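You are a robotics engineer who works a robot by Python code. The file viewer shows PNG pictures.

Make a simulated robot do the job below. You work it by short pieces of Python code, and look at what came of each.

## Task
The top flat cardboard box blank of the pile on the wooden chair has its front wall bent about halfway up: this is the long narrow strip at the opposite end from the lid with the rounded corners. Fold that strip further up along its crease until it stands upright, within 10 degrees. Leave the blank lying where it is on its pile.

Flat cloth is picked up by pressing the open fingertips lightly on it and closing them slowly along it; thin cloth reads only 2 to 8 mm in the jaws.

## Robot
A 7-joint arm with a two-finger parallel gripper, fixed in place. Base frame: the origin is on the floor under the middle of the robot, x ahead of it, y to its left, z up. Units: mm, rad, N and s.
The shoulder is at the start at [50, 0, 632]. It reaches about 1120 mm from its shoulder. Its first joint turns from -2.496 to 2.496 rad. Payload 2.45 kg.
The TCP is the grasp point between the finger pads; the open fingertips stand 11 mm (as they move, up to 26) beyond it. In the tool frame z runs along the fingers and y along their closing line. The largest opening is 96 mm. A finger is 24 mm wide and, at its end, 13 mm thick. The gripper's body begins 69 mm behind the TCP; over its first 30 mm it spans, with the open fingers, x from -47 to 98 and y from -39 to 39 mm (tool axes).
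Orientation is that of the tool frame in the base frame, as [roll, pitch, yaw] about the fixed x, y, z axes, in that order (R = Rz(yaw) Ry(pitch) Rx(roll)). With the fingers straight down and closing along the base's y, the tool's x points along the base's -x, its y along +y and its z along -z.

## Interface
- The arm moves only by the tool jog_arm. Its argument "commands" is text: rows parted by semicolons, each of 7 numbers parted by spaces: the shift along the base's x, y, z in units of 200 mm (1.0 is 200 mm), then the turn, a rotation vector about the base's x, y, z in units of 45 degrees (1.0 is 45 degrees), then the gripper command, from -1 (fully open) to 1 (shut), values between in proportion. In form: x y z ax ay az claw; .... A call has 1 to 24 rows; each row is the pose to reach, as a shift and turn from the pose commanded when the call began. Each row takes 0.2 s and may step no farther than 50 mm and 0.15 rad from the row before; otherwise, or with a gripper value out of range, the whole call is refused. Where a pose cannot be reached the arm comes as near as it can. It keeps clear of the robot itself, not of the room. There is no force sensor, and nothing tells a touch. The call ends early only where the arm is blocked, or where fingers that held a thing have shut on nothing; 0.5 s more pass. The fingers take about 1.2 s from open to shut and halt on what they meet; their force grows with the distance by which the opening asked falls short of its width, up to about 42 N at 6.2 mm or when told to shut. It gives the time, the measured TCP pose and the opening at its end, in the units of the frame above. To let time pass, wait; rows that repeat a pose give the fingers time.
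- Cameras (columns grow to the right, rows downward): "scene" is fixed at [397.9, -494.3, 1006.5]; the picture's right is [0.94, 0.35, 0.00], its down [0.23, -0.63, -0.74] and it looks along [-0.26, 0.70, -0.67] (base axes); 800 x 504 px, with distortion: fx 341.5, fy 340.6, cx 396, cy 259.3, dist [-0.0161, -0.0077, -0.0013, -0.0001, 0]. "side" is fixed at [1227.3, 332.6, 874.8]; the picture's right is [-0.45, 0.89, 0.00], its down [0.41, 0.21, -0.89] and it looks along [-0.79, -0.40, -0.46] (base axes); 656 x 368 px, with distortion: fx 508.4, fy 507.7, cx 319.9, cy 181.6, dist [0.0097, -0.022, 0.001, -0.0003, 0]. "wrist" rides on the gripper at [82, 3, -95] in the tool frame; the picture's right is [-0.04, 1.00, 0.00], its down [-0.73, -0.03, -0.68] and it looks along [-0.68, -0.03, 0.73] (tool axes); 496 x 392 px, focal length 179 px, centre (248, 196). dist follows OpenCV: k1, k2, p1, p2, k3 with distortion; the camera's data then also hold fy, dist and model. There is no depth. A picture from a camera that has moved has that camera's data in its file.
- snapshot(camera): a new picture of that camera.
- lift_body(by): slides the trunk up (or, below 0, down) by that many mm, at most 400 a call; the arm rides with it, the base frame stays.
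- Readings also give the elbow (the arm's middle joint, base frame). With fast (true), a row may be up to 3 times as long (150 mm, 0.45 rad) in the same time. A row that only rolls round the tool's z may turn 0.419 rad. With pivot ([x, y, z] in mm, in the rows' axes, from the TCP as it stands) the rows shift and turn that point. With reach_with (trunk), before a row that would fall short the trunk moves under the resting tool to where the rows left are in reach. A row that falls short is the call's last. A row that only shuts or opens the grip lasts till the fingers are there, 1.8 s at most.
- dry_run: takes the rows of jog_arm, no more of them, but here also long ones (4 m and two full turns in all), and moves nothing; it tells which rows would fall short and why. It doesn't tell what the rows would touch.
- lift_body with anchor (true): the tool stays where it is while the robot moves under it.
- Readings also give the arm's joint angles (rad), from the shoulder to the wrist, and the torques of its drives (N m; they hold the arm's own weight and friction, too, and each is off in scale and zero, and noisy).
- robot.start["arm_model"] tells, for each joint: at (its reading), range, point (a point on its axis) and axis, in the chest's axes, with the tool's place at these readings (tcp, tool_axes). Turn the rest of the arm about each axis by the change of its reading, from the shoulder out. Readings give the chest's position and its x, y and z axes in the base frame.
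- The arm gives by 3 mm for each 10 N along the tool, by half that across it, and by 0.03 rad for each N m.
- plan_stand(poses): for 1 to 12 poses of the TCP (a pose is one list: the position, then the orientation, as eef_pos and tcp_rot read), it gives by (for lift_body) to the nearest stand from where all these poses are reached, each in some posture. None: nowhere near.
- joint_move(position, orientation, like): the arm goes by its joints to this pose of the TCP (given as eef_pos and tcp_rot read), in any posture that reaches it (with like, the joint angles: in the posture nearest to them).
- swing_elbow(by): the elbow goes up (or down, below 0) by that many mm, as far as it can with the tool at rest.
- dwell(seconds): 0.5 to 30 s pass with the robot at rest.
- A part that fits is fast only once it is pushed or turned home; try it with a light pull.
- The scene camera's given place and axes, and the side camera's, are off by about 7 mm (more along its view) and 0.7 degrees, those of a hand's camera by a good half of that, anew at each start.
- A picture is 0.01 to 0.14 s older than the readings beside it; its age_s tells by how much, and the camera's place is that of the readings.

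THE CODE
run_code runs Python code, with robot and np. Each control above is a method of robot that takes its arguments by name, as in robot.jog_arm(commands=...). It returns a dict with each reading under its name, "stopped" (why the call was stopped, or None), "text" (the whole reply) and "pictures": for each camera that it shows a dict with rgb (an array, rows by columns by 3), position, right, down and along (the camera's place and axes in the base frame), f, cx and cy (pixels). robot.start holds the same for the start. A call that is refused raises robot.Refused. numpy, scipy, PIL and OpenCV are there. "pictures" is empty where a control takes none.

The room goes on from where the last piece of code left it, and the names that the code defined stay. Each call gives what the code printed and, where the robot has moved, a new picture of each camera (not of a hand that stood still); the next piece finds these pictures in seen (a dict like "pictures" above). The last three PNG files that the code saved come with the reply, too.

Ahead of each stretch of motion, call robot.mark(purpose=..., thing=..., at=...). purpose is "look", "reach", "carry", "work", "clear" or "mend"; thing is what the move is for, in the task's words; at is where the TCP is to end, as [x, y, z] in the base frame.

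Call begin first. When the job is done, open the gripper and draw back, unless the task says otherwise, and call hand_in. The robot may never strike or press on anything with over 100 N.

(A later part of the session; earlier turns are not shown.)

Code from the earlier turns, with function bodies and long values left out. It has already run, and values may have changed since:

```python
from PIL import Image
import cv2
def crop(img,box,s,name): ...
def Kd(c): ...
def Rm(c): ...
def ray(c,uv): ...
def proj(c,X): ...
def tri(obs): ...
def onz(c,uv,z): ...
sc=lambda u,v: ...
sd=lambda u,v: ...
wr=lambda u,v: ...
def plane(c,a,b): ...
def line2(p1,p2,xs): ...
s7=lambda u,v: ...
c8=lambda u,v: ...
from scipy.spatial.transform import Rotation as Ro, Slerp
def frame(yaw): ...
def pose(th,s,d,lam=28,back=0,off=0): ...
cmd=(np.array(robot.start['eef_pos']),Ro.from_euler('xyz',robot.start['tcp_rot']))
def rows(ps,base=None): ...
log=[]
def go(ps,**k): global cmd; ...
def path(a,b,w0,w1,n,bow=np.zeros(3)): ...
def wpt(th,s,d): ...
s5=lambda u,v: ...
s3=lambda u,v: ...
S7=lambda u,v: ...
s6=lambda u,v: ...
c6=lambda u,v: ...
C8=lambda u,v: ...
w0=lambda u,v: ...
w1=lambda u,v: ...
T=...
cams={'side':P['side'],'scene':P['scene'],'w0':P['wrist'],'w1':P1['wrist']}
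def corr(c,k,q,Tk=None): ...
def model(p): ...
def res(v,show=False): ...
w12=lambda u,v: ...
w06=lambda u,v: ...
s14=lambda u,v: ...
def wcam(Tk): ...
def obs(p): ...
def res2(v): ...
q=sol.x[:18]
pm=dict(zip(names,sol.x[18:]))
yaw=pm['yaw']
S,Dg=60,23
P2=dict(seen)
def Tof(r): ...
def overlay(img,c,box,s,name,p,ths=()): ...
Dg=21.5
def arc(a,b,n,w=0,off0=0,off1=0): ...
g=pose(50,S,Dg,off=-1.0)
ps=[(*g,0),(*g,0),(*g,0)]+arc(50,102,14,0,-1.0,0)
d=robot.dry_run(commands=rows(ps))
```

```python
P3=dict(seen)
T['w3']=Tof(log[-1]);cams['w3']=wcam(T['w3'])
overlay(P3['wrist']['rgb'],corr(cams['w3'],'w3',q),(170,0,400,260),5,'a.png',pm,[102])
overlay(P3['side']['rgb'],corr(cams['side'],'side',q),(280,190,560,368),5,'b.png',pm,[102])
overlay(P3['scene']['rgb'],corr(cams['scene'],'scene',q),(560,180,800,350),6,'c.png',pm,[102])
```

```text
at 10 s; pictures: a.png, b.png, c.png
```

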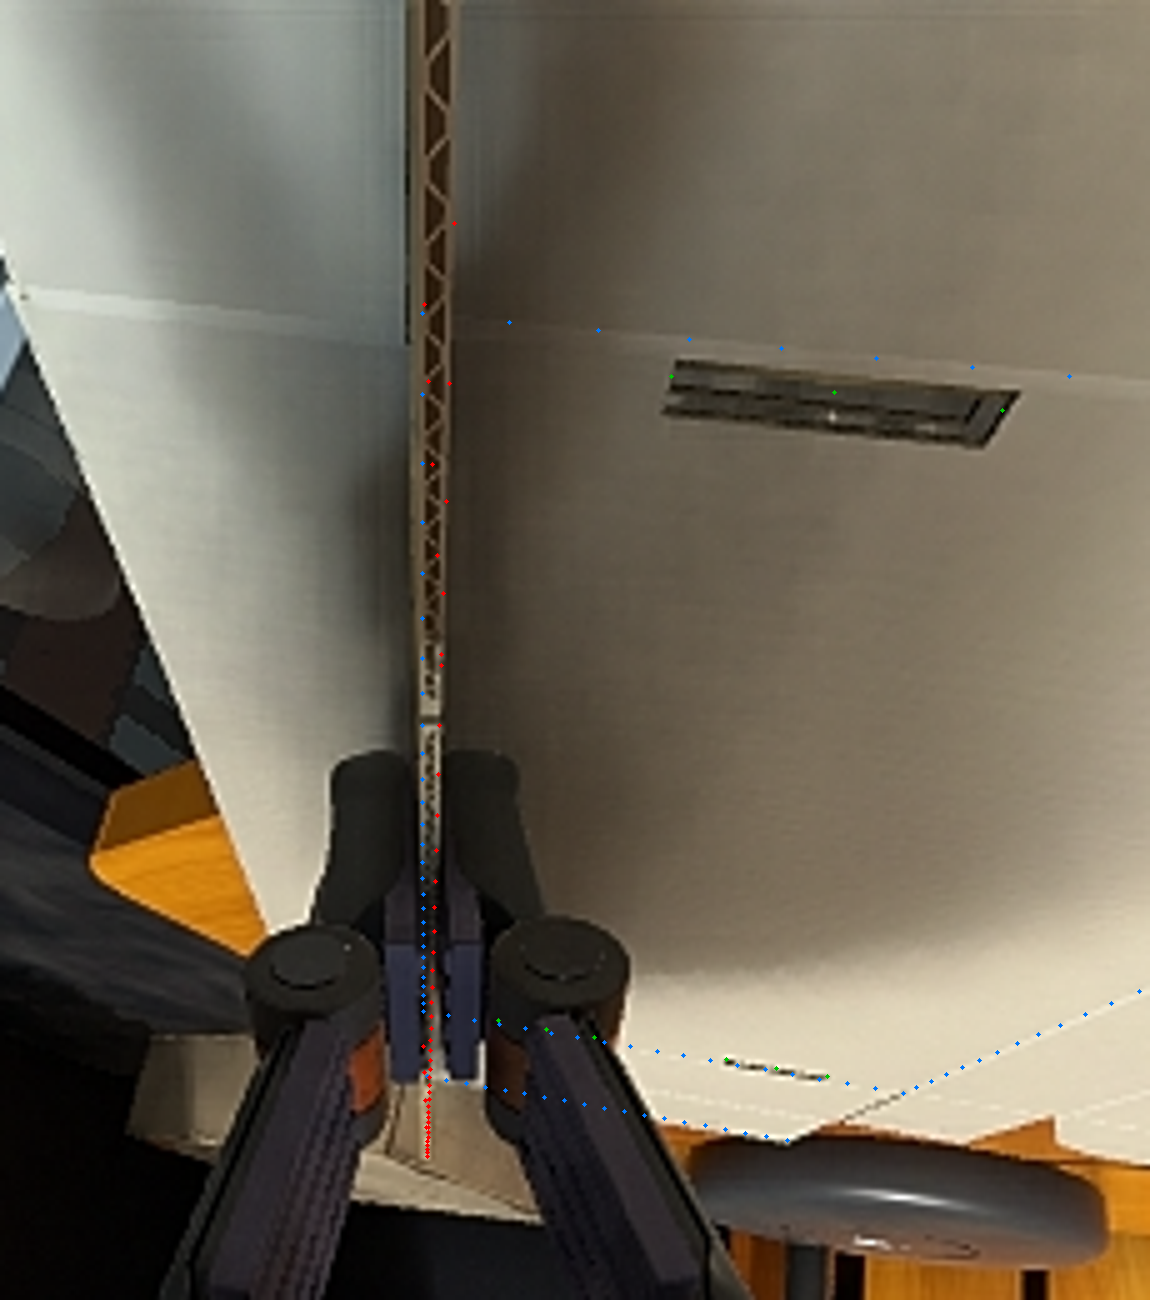

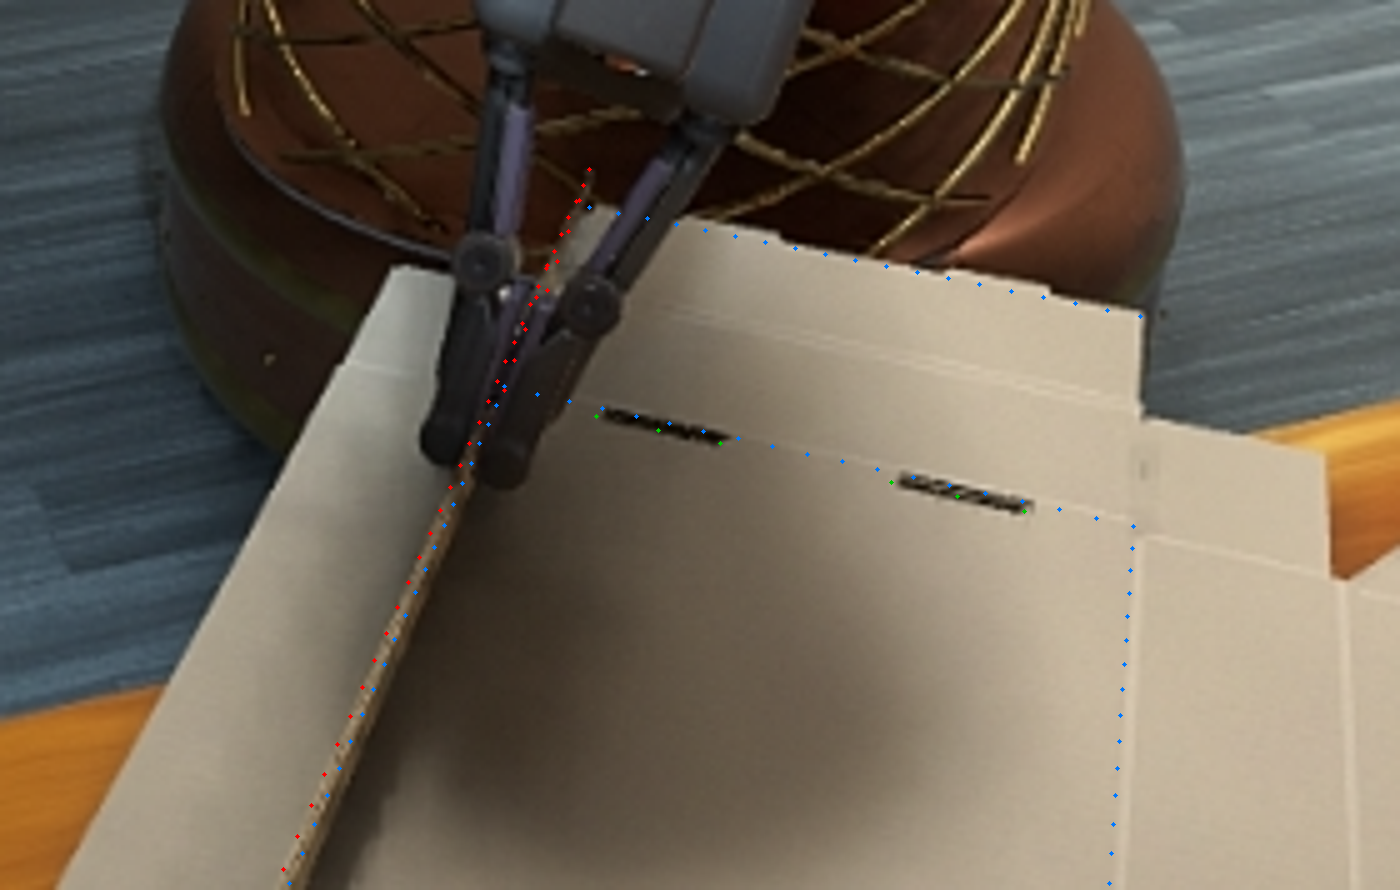

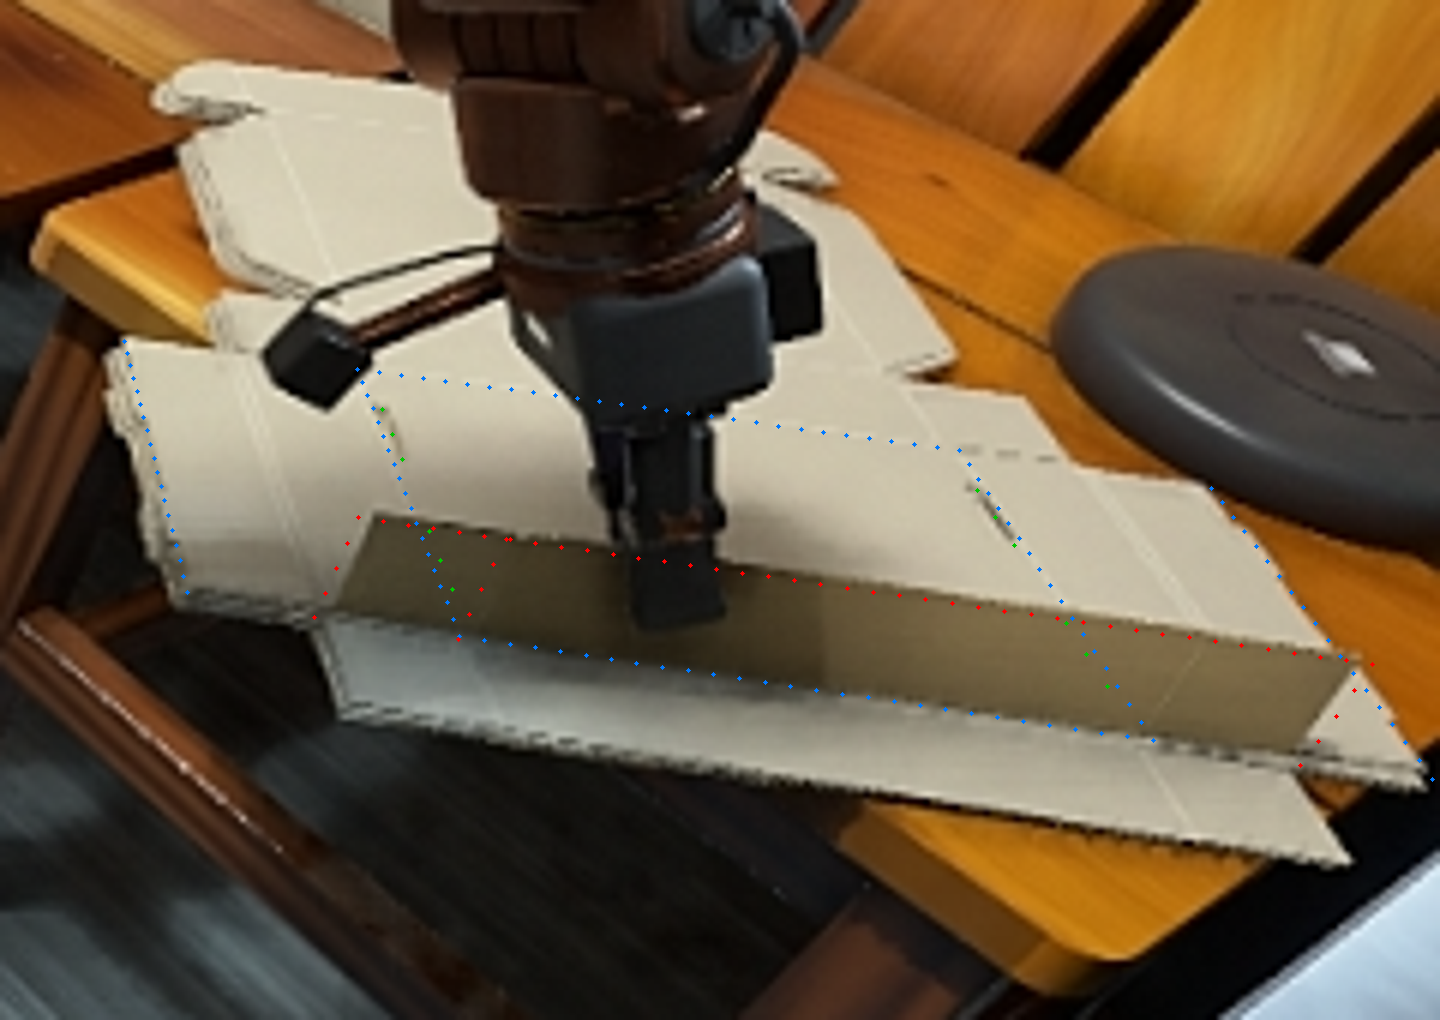

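```python
robot.mark(purpose='clear',thing='front wall of the top box blank',at=[float(v) for v in cmd[0]])
r=go([(*cmd,44)])
```

```text
time_s: 10.7
eef_pos: [757.6, 173.1, 510.6]
tcp_rot: [-2.905, 0.478, -2.917]
width: 43.8
joint angles: [0.052, 0.374, -0.34, 0.267, -0.25, 0.175, 0.653]
joint torques: [-0.65, -20.53, 3.29, -4.77, -0.53, -0.57, 0.02]
elbow: [471.3, 154.2, 882.5]
joints allow a turn about the tool's z of: [2.269, -3.665]
trunk travel left (down, up): [-292.0, 348.0]
chest position: [-0.4, 0.3, 717.8]
chest axes: [[1.0, 0.0, 0.0], [0.0, 1.0, -0.0002], [0.0, 0.0002, 1.0]]
err [ 0.2 -0.4  1.1] [-0.01 -0.05 -0.02]
at 11 s; pictures: scene, wrist, side
```

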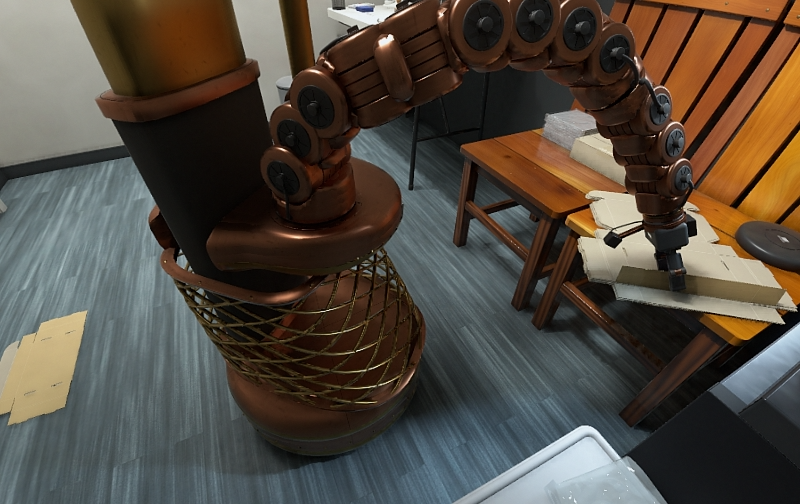

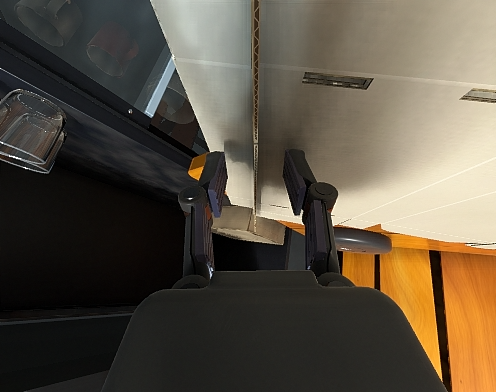

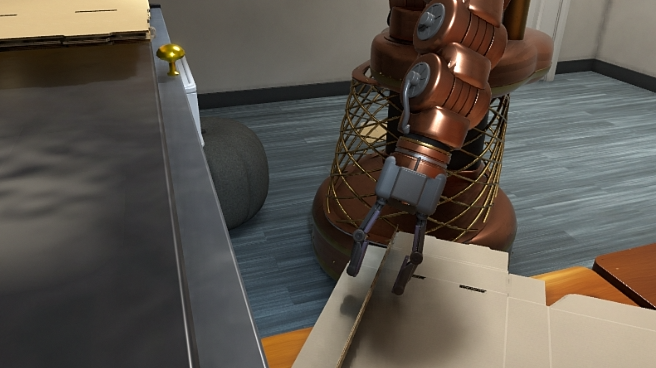

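```python
P4=dict(seen)
T['w4']=Tof(log[-1]);cams['w4']=wcam(T['w4'])
s_=robot.snapshot(camera='wrist');print(s_['text'])
W4b=s_['pictures']['wrist']
for im in (P3['wrist']['rgb'],P4['wrist']['rgb'],W4b['rgb']):
    print(im[5:45,246:266].astype(float).mean((0,2)).round(0))
crop(W4b['rgb'],(170,0,400,260),5,'a.png')
crop(P4['side']['rgb'],(280,190,560,368),5,'b.png')
crop(P4['scene']['rgb'],(560,180,800,350),6,'c.png')
```

```text
taken
[115. 118. 111. 109. 118.  41.  75.  74.  89.  46.  44.  46.  43.  55.
  91.  86.  81.  81.  78.  81.]
[121. 127. 120. 117. 119.  85.  99.  98.  64.  47.  50.  49.  60.  96.
  90.  94.  94.  94.  93.  94.]
[116. 122. 115. 112. 114.  82.  95.  94.  61.  44.  48.  47.  57.  92.
  87.  90.  90.  90.  89.  90.]
at 11 s; pictures: a.png, b.png, c.png
```

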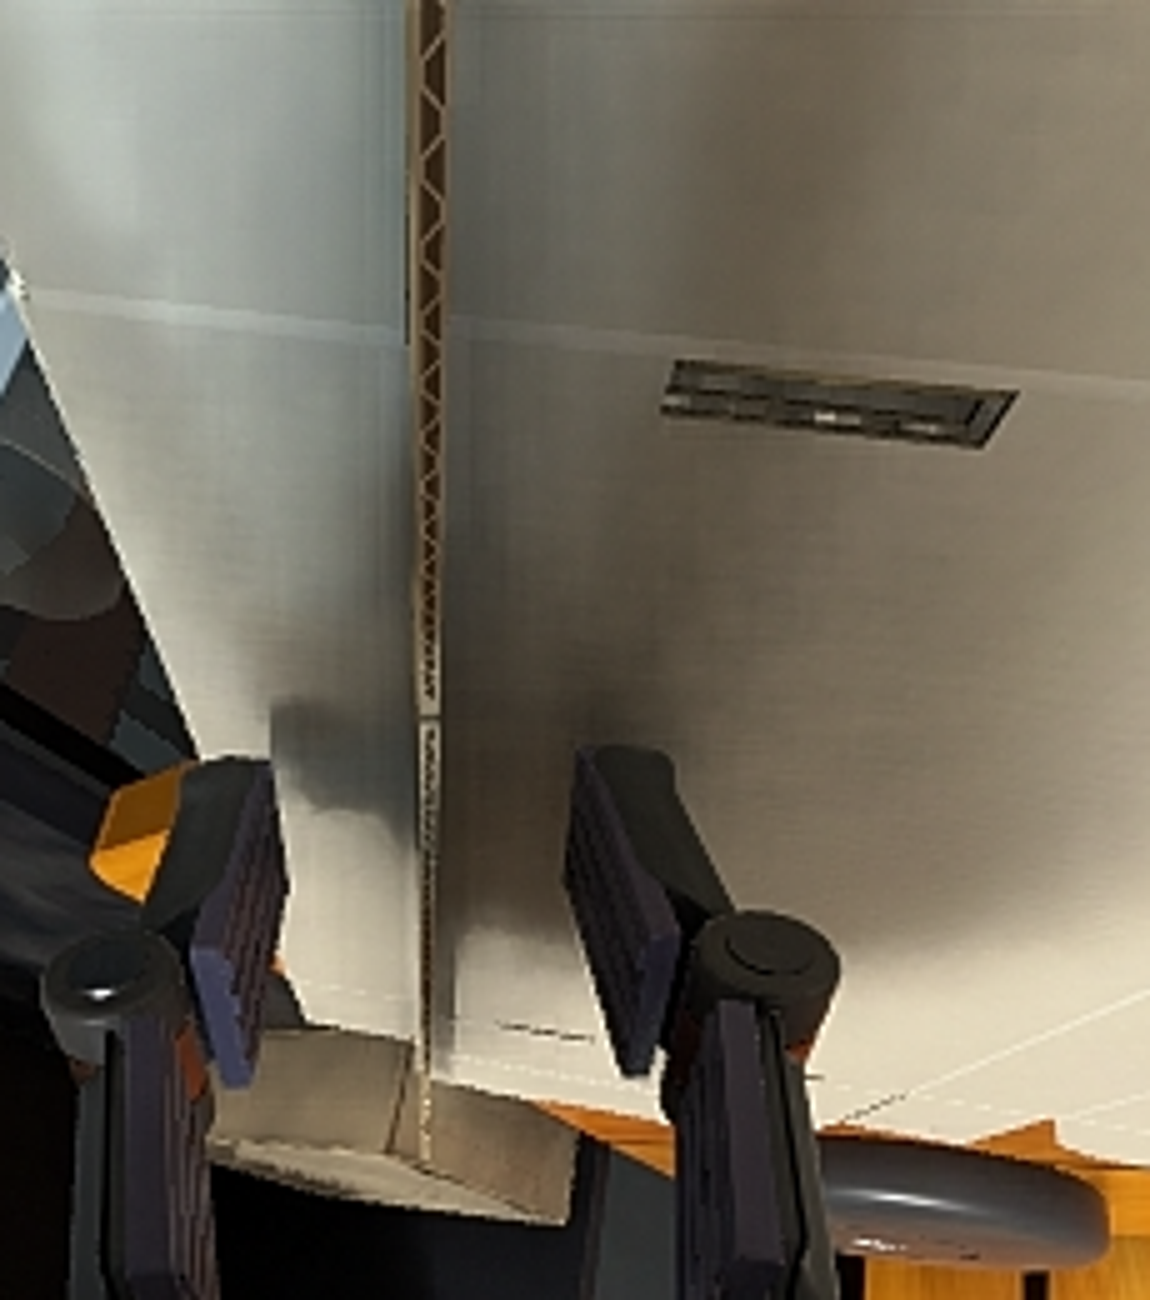

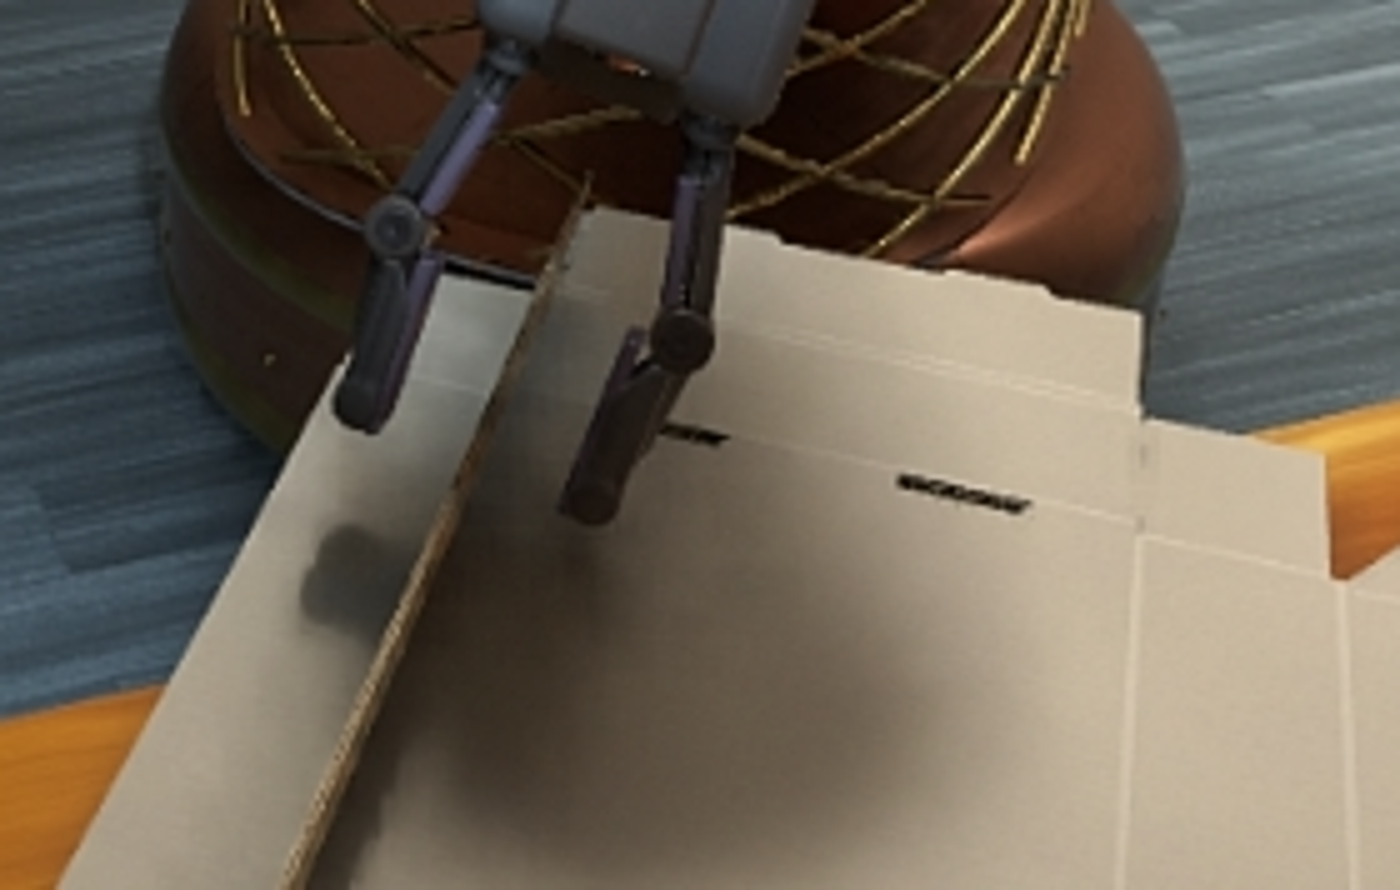

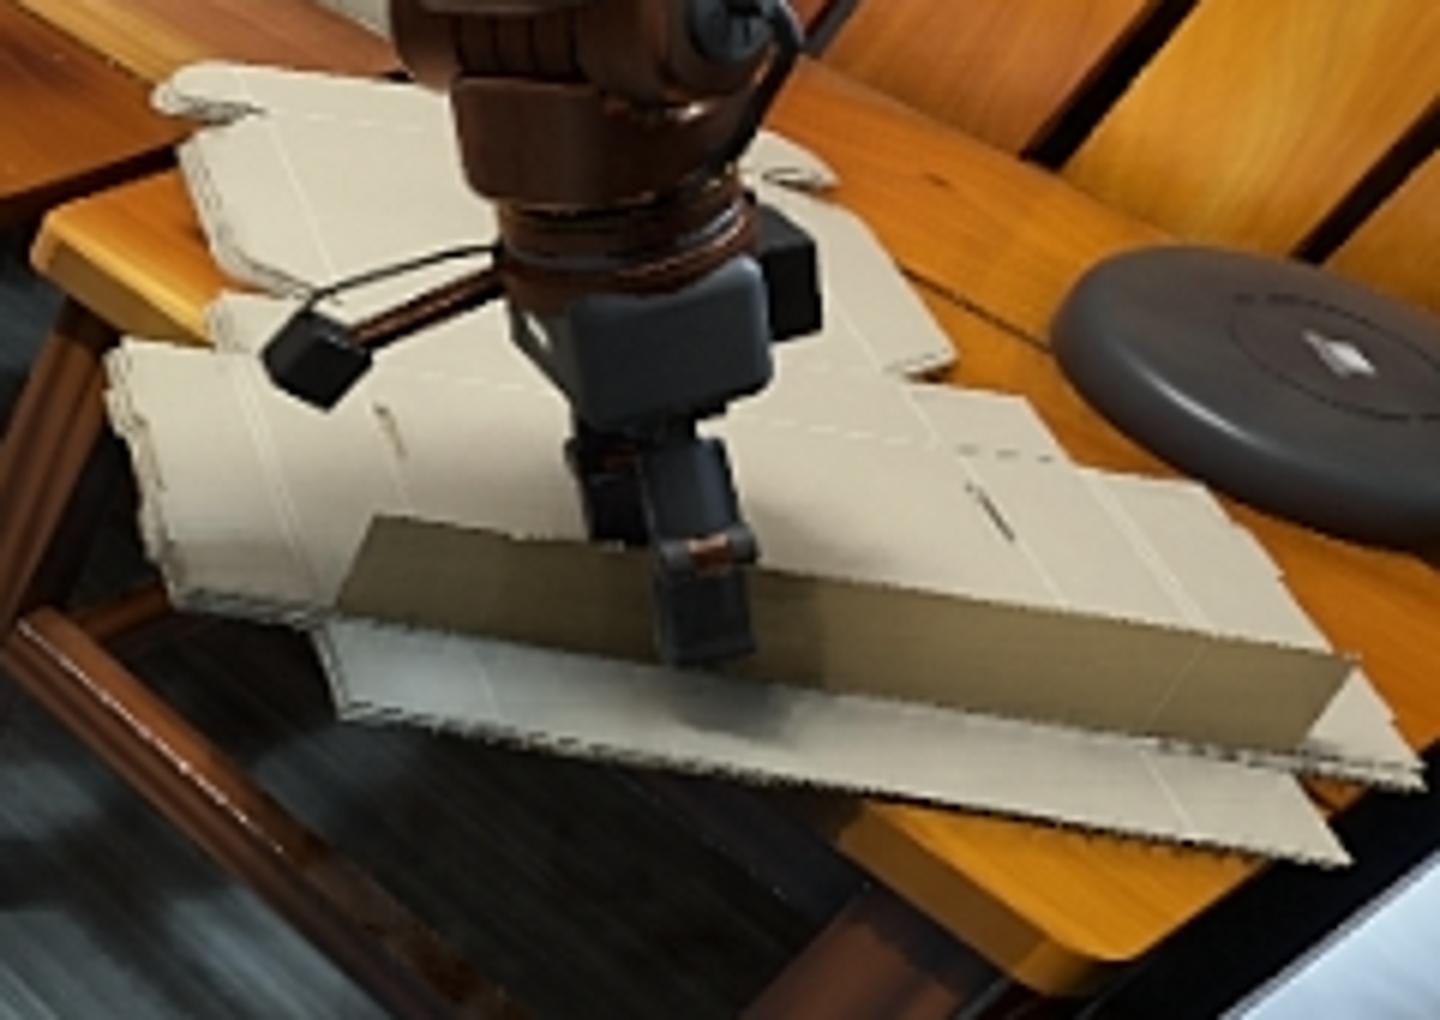

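```python
ps=[(*cmd,0)]+arc(102,90,5,0,0,0)
robot.mark(purpose='mend',thing='front wall of the top box blank',at=[float(v) for v in ps[-1][0]])
r=go(ps)
```

```text
time_s: 13.3
eef_pos: [759.6, 164.9, 509.4]
tcp_rot: [3.138, 0.488, -3.026]
width: 1.6
joint angles: [-0.136, 0.36, -0.106, 0.318, -0.016, 0.101, 0.246]
joint torques: [-0.85, -23.26, 0.65, -5.2, -0.01, -1.07, 0.03]
elbow: [486.8, 116.3, 902.8]
joints allow a turn about the tool's z of: [2.793, -3.316]
trunk travel left (down, up): [-292.0, 348.0]
chest position: [-0.3, 0.3, 717.8]
chest axes: [[1.0, -0.0002, -0.0001], [0.0002, 1.0, -0.0002], [0.0001, 0.0002, 1.0]]
err [ 1.1  0.5 -1.1] [0.18 0.06 0.15]
at 13 s; pictures: scene, wrist, side
```

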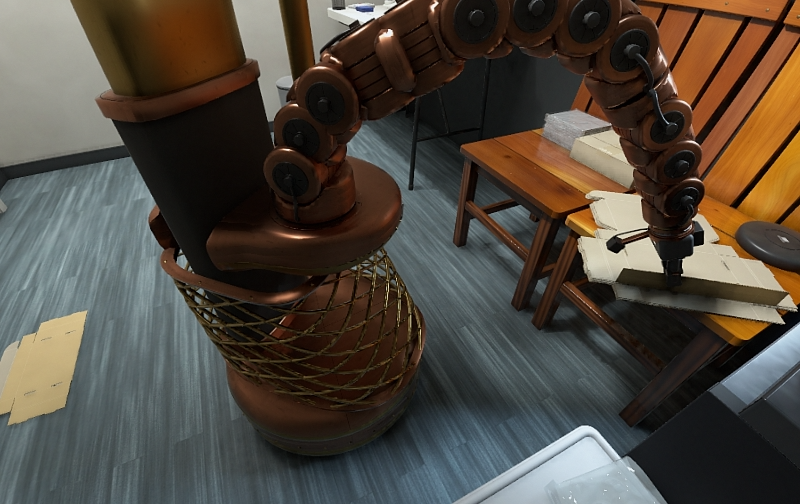

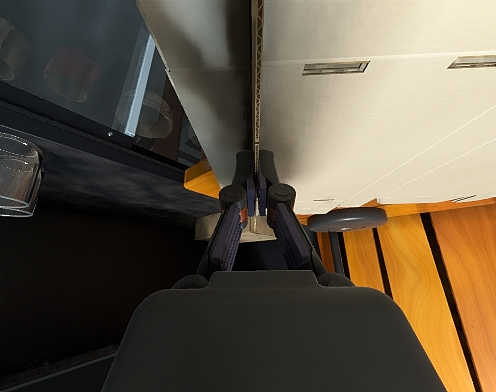

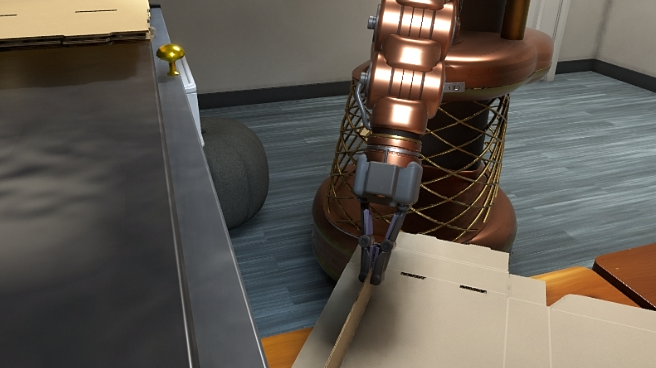

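```python
P5=dict(seen)
T['w5']=Tof(log[-1]);cams['w5']=wcam(T['w5'])
p5=dict(pm);p5['y']+=2.5
overlay(P5['wrist']['rgb'],corr(cams['w5'],'w5',q),(170,0,496,260),4,'a.png',p5,[90,80,100])
overlay(P5['side']['rgb'],corr(cams['side'],'side',q),(280,190,560,368),5,'b.png',p5,[90,80,100])
overlay(P5['scene']['rgb'],corr(cams['scene'],'scene',q),(560,180,800,350),6,'c.png',p5,[90])
```

```text
at 13 s; pictures: a.png, b.png, c.png
```

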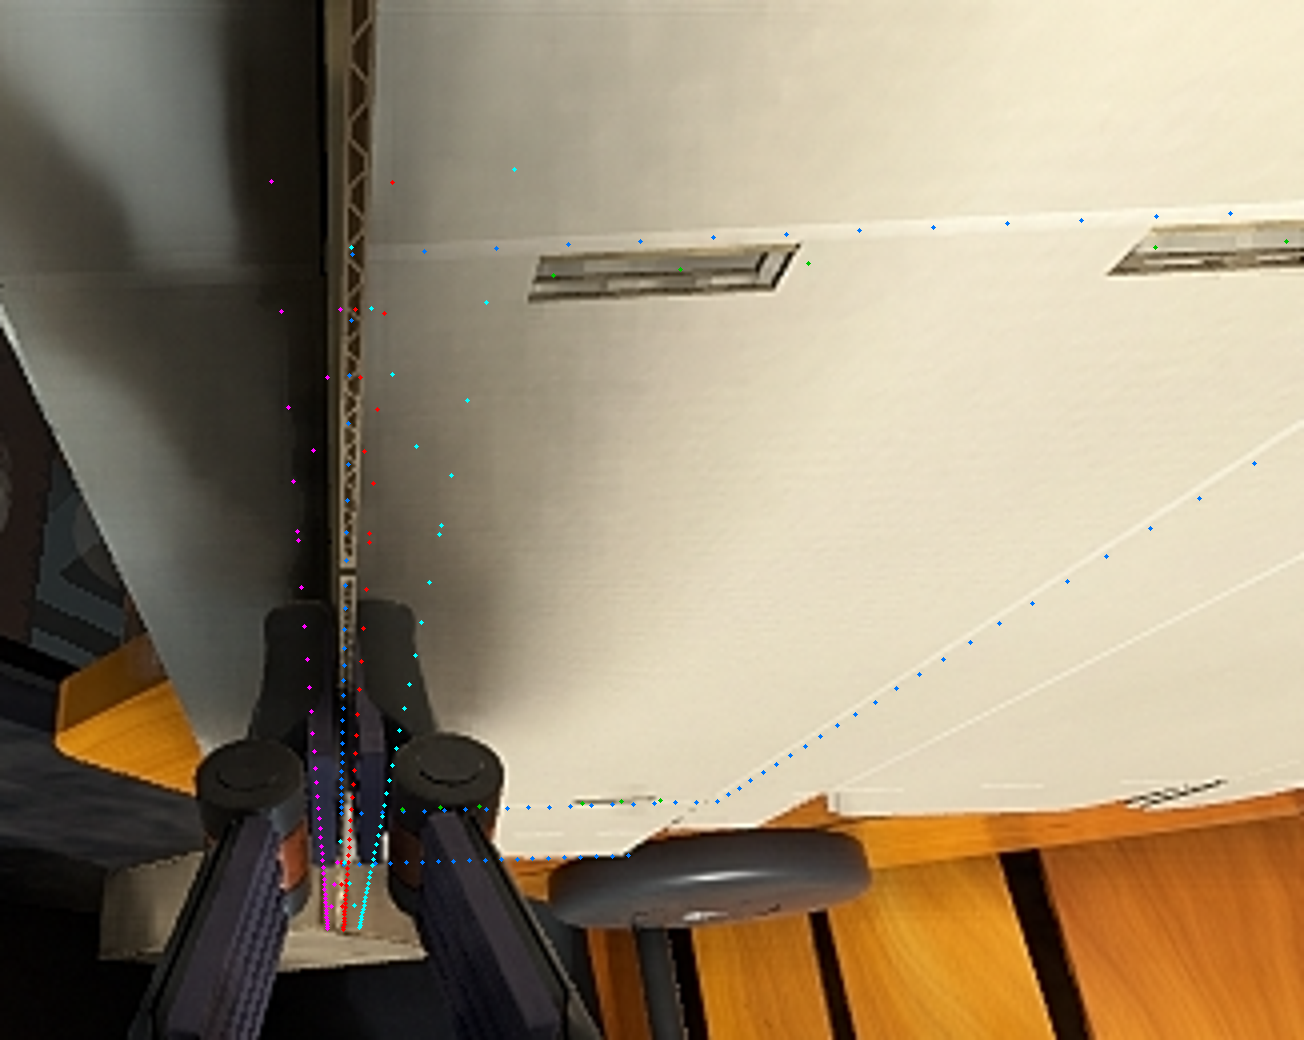

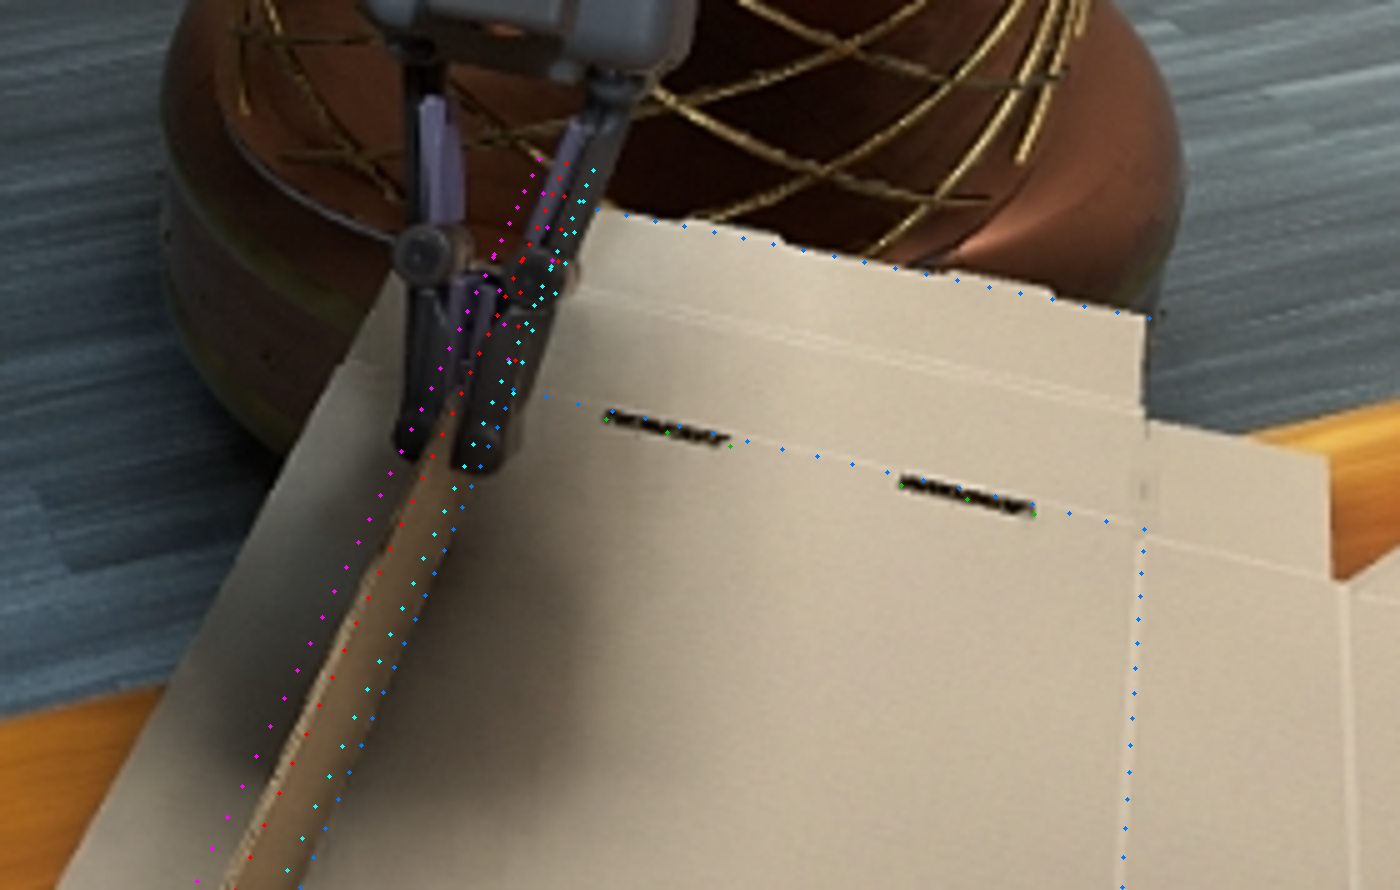

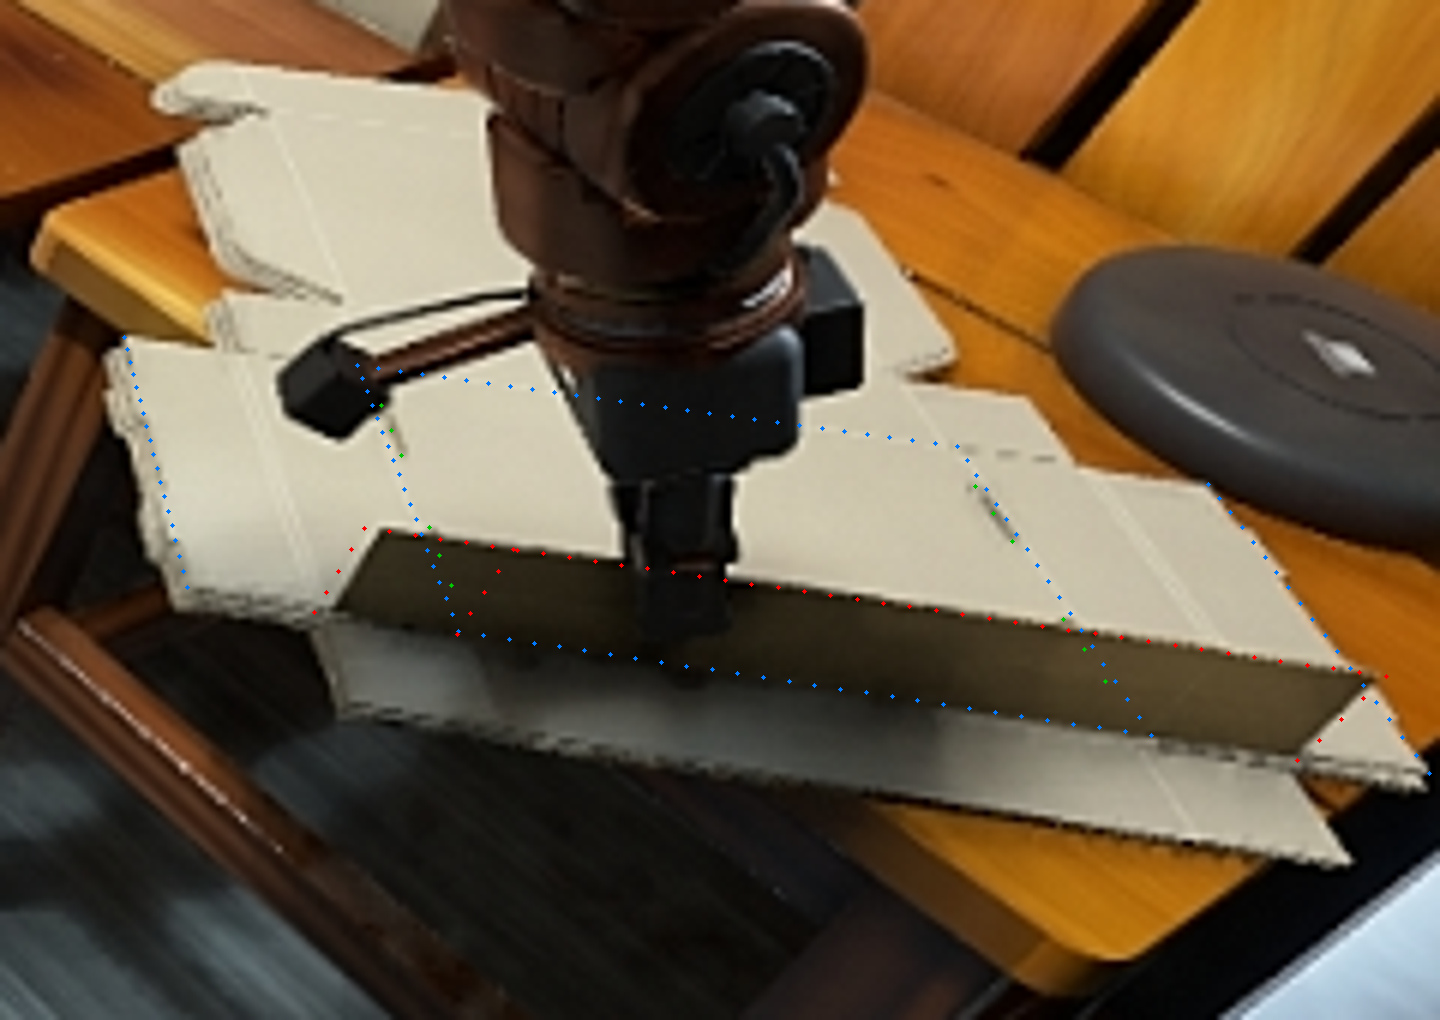

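```python
end=pose(90,S,Dg,back=140)
ps=[(*cmd,30)]+path(cmd,end,40,96,8)
d=robot.dry_run(commands=rows(ps));print(d['text'])
if d['text'].startswith('every'):
    robot.mark(purpose='clear',thing='front wall of the top box blank',at=[float(v) for v in end[0]])
    r=go(ps)
```

```text
every row is in reach
time_s: 16.0
eef_pos: [694.2, 157.0, 633.4]
tcp_rot: [3.138, 0.492, -3.031]
width: 96.0
joint angles: [-0.211, 0.236, -0.065, 0.401, 0.014, 0.113, 0.195]
joint torques: [-0.87, -18.44, 0.66, -4.34, 0.0, -0.88, 0.06]
elbow: [414.2, 108.6, 1019.0]
joints allow a turn about the tool's z of: [3.142, -3.665]
trunk travel left (down, up): [-292.0, 348.0]
chest position: [-0.4, 0.3, 717.8]
chest axes: [[1.0, 0.0, 0.0], [0.0, 1.0, -0.0001], [0.0, 0.0001, 1.0]]
err [ 1.   0.2 -0.7] [ 0.2  -0.17 -0.14]
at 16 s; pictures: scene, wrist, side
```

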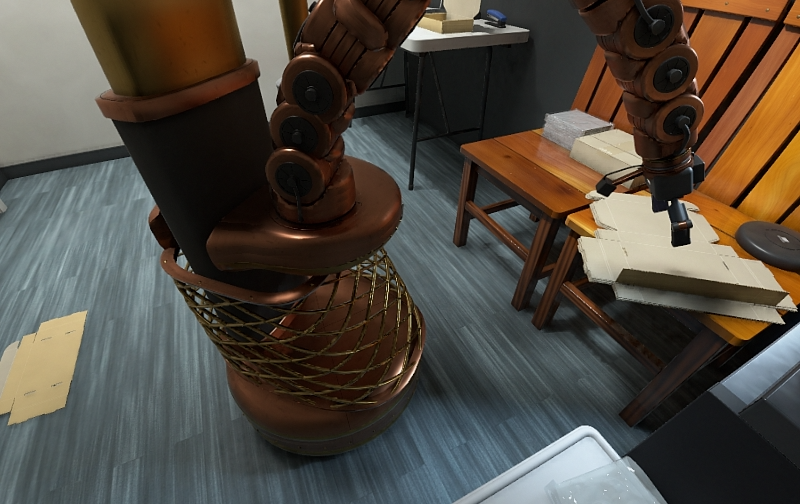

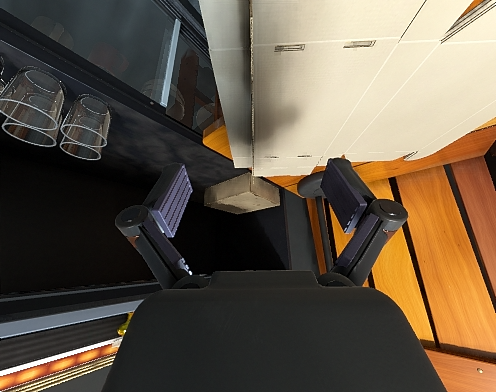

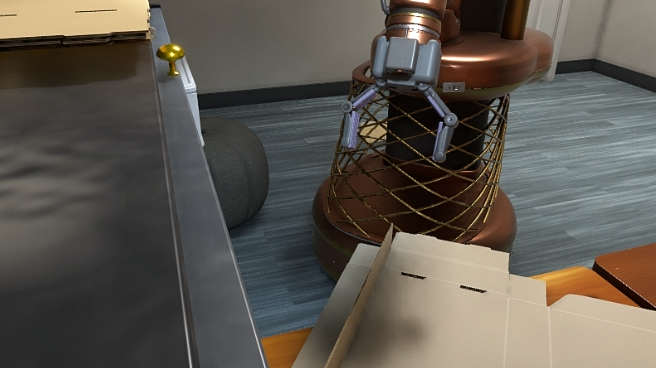

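```python
P6=dict(seen)
T['w6']=Tof(log[-1]);cams['w6']=wcam(T['w6'])
p5=dict(pm);p5['y']+=1.2
overlay(P6['wrist']['rgb'],corr(cams['w6'],'w6',q),(190,0,390,190),6,'a.png',p5,[90,80,100])
overlay(P6['side']['rgb'],corr(cams['side'],'side',q),(280,190,560,368),5,'b.png',p5,[90,80,100])
crop(P6['scene']['rgb'],(560,180,800,350),6,'c.png')
```

```text
at 16 s; pictures: a.png, b.png, c.png
```

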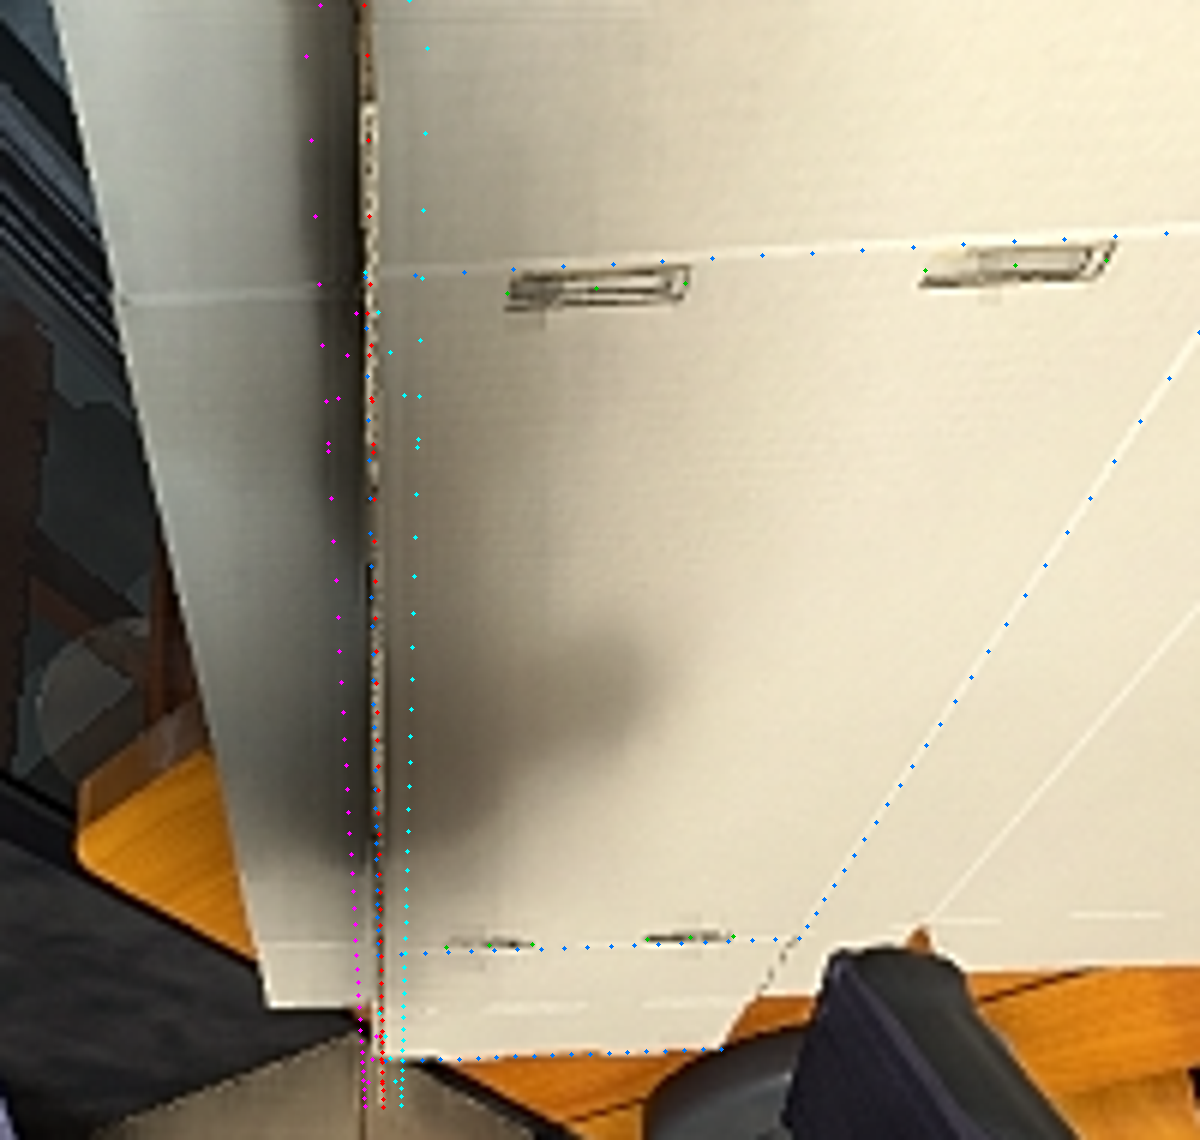

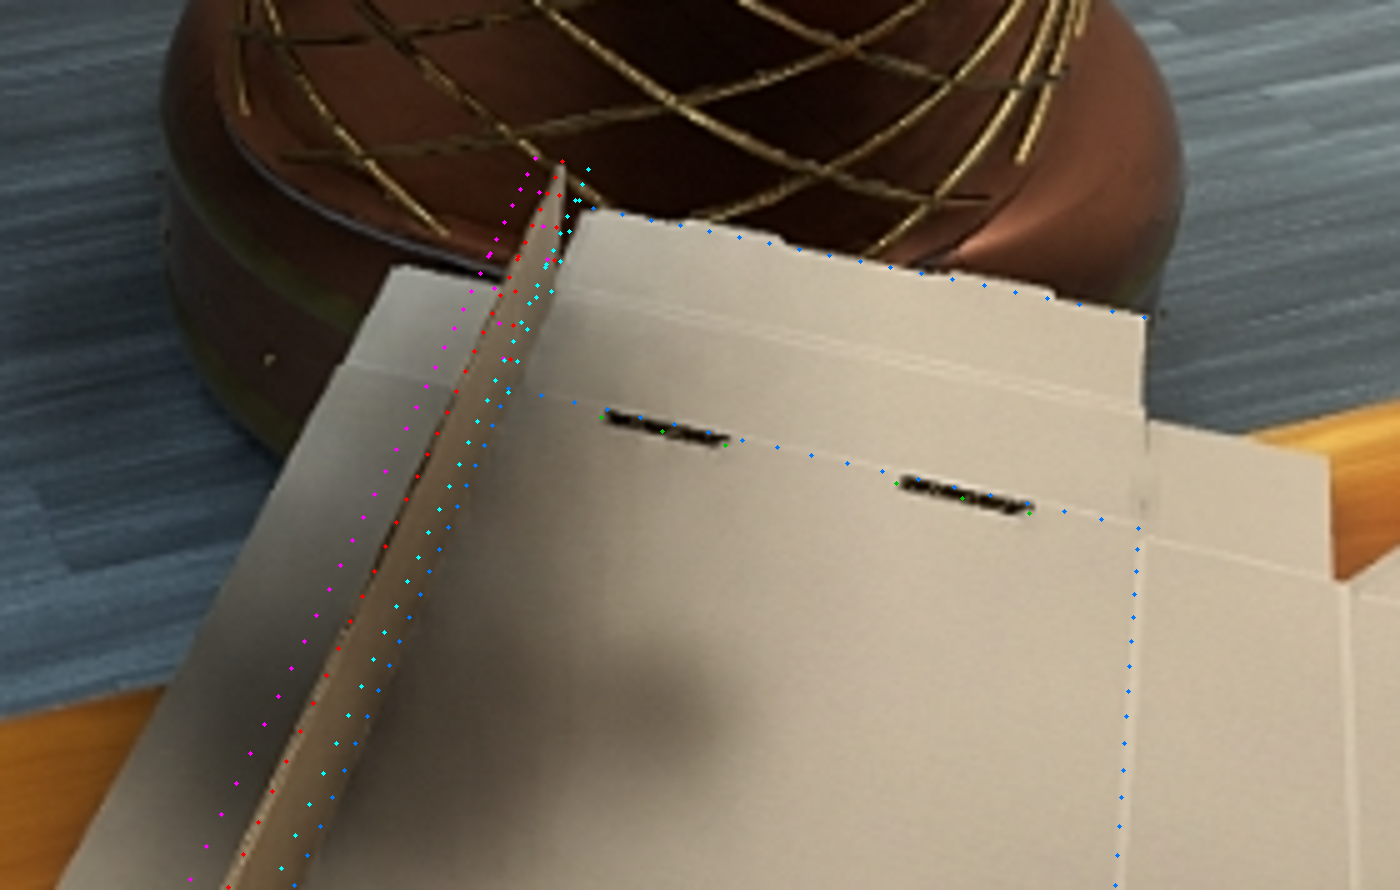

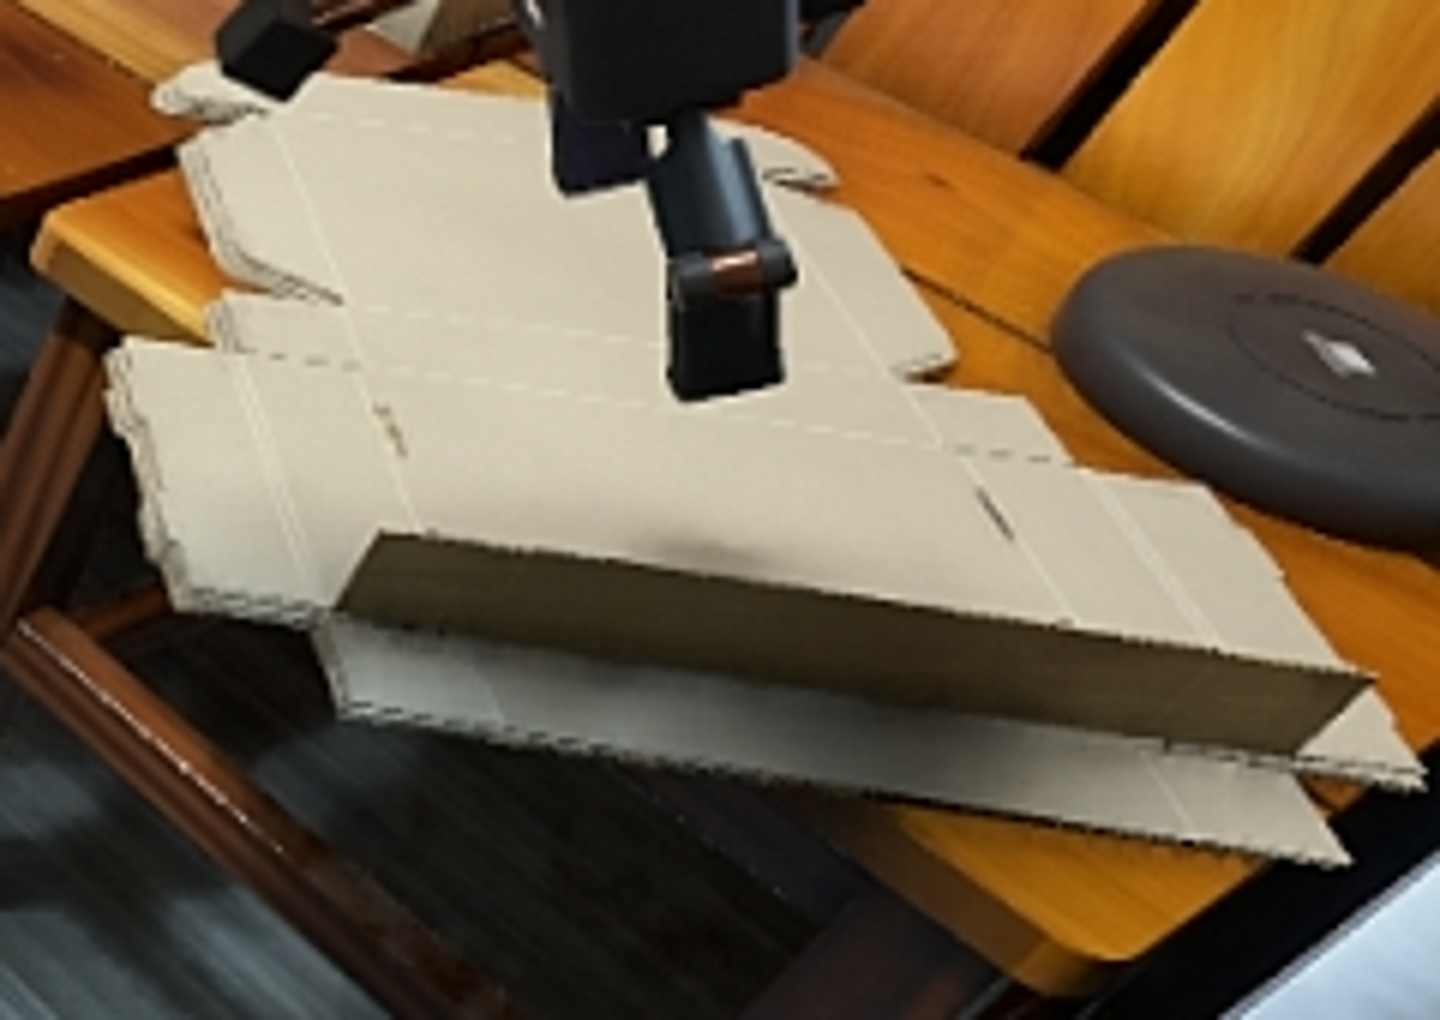

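Request:
hand_in()

```text
Handed in.
```

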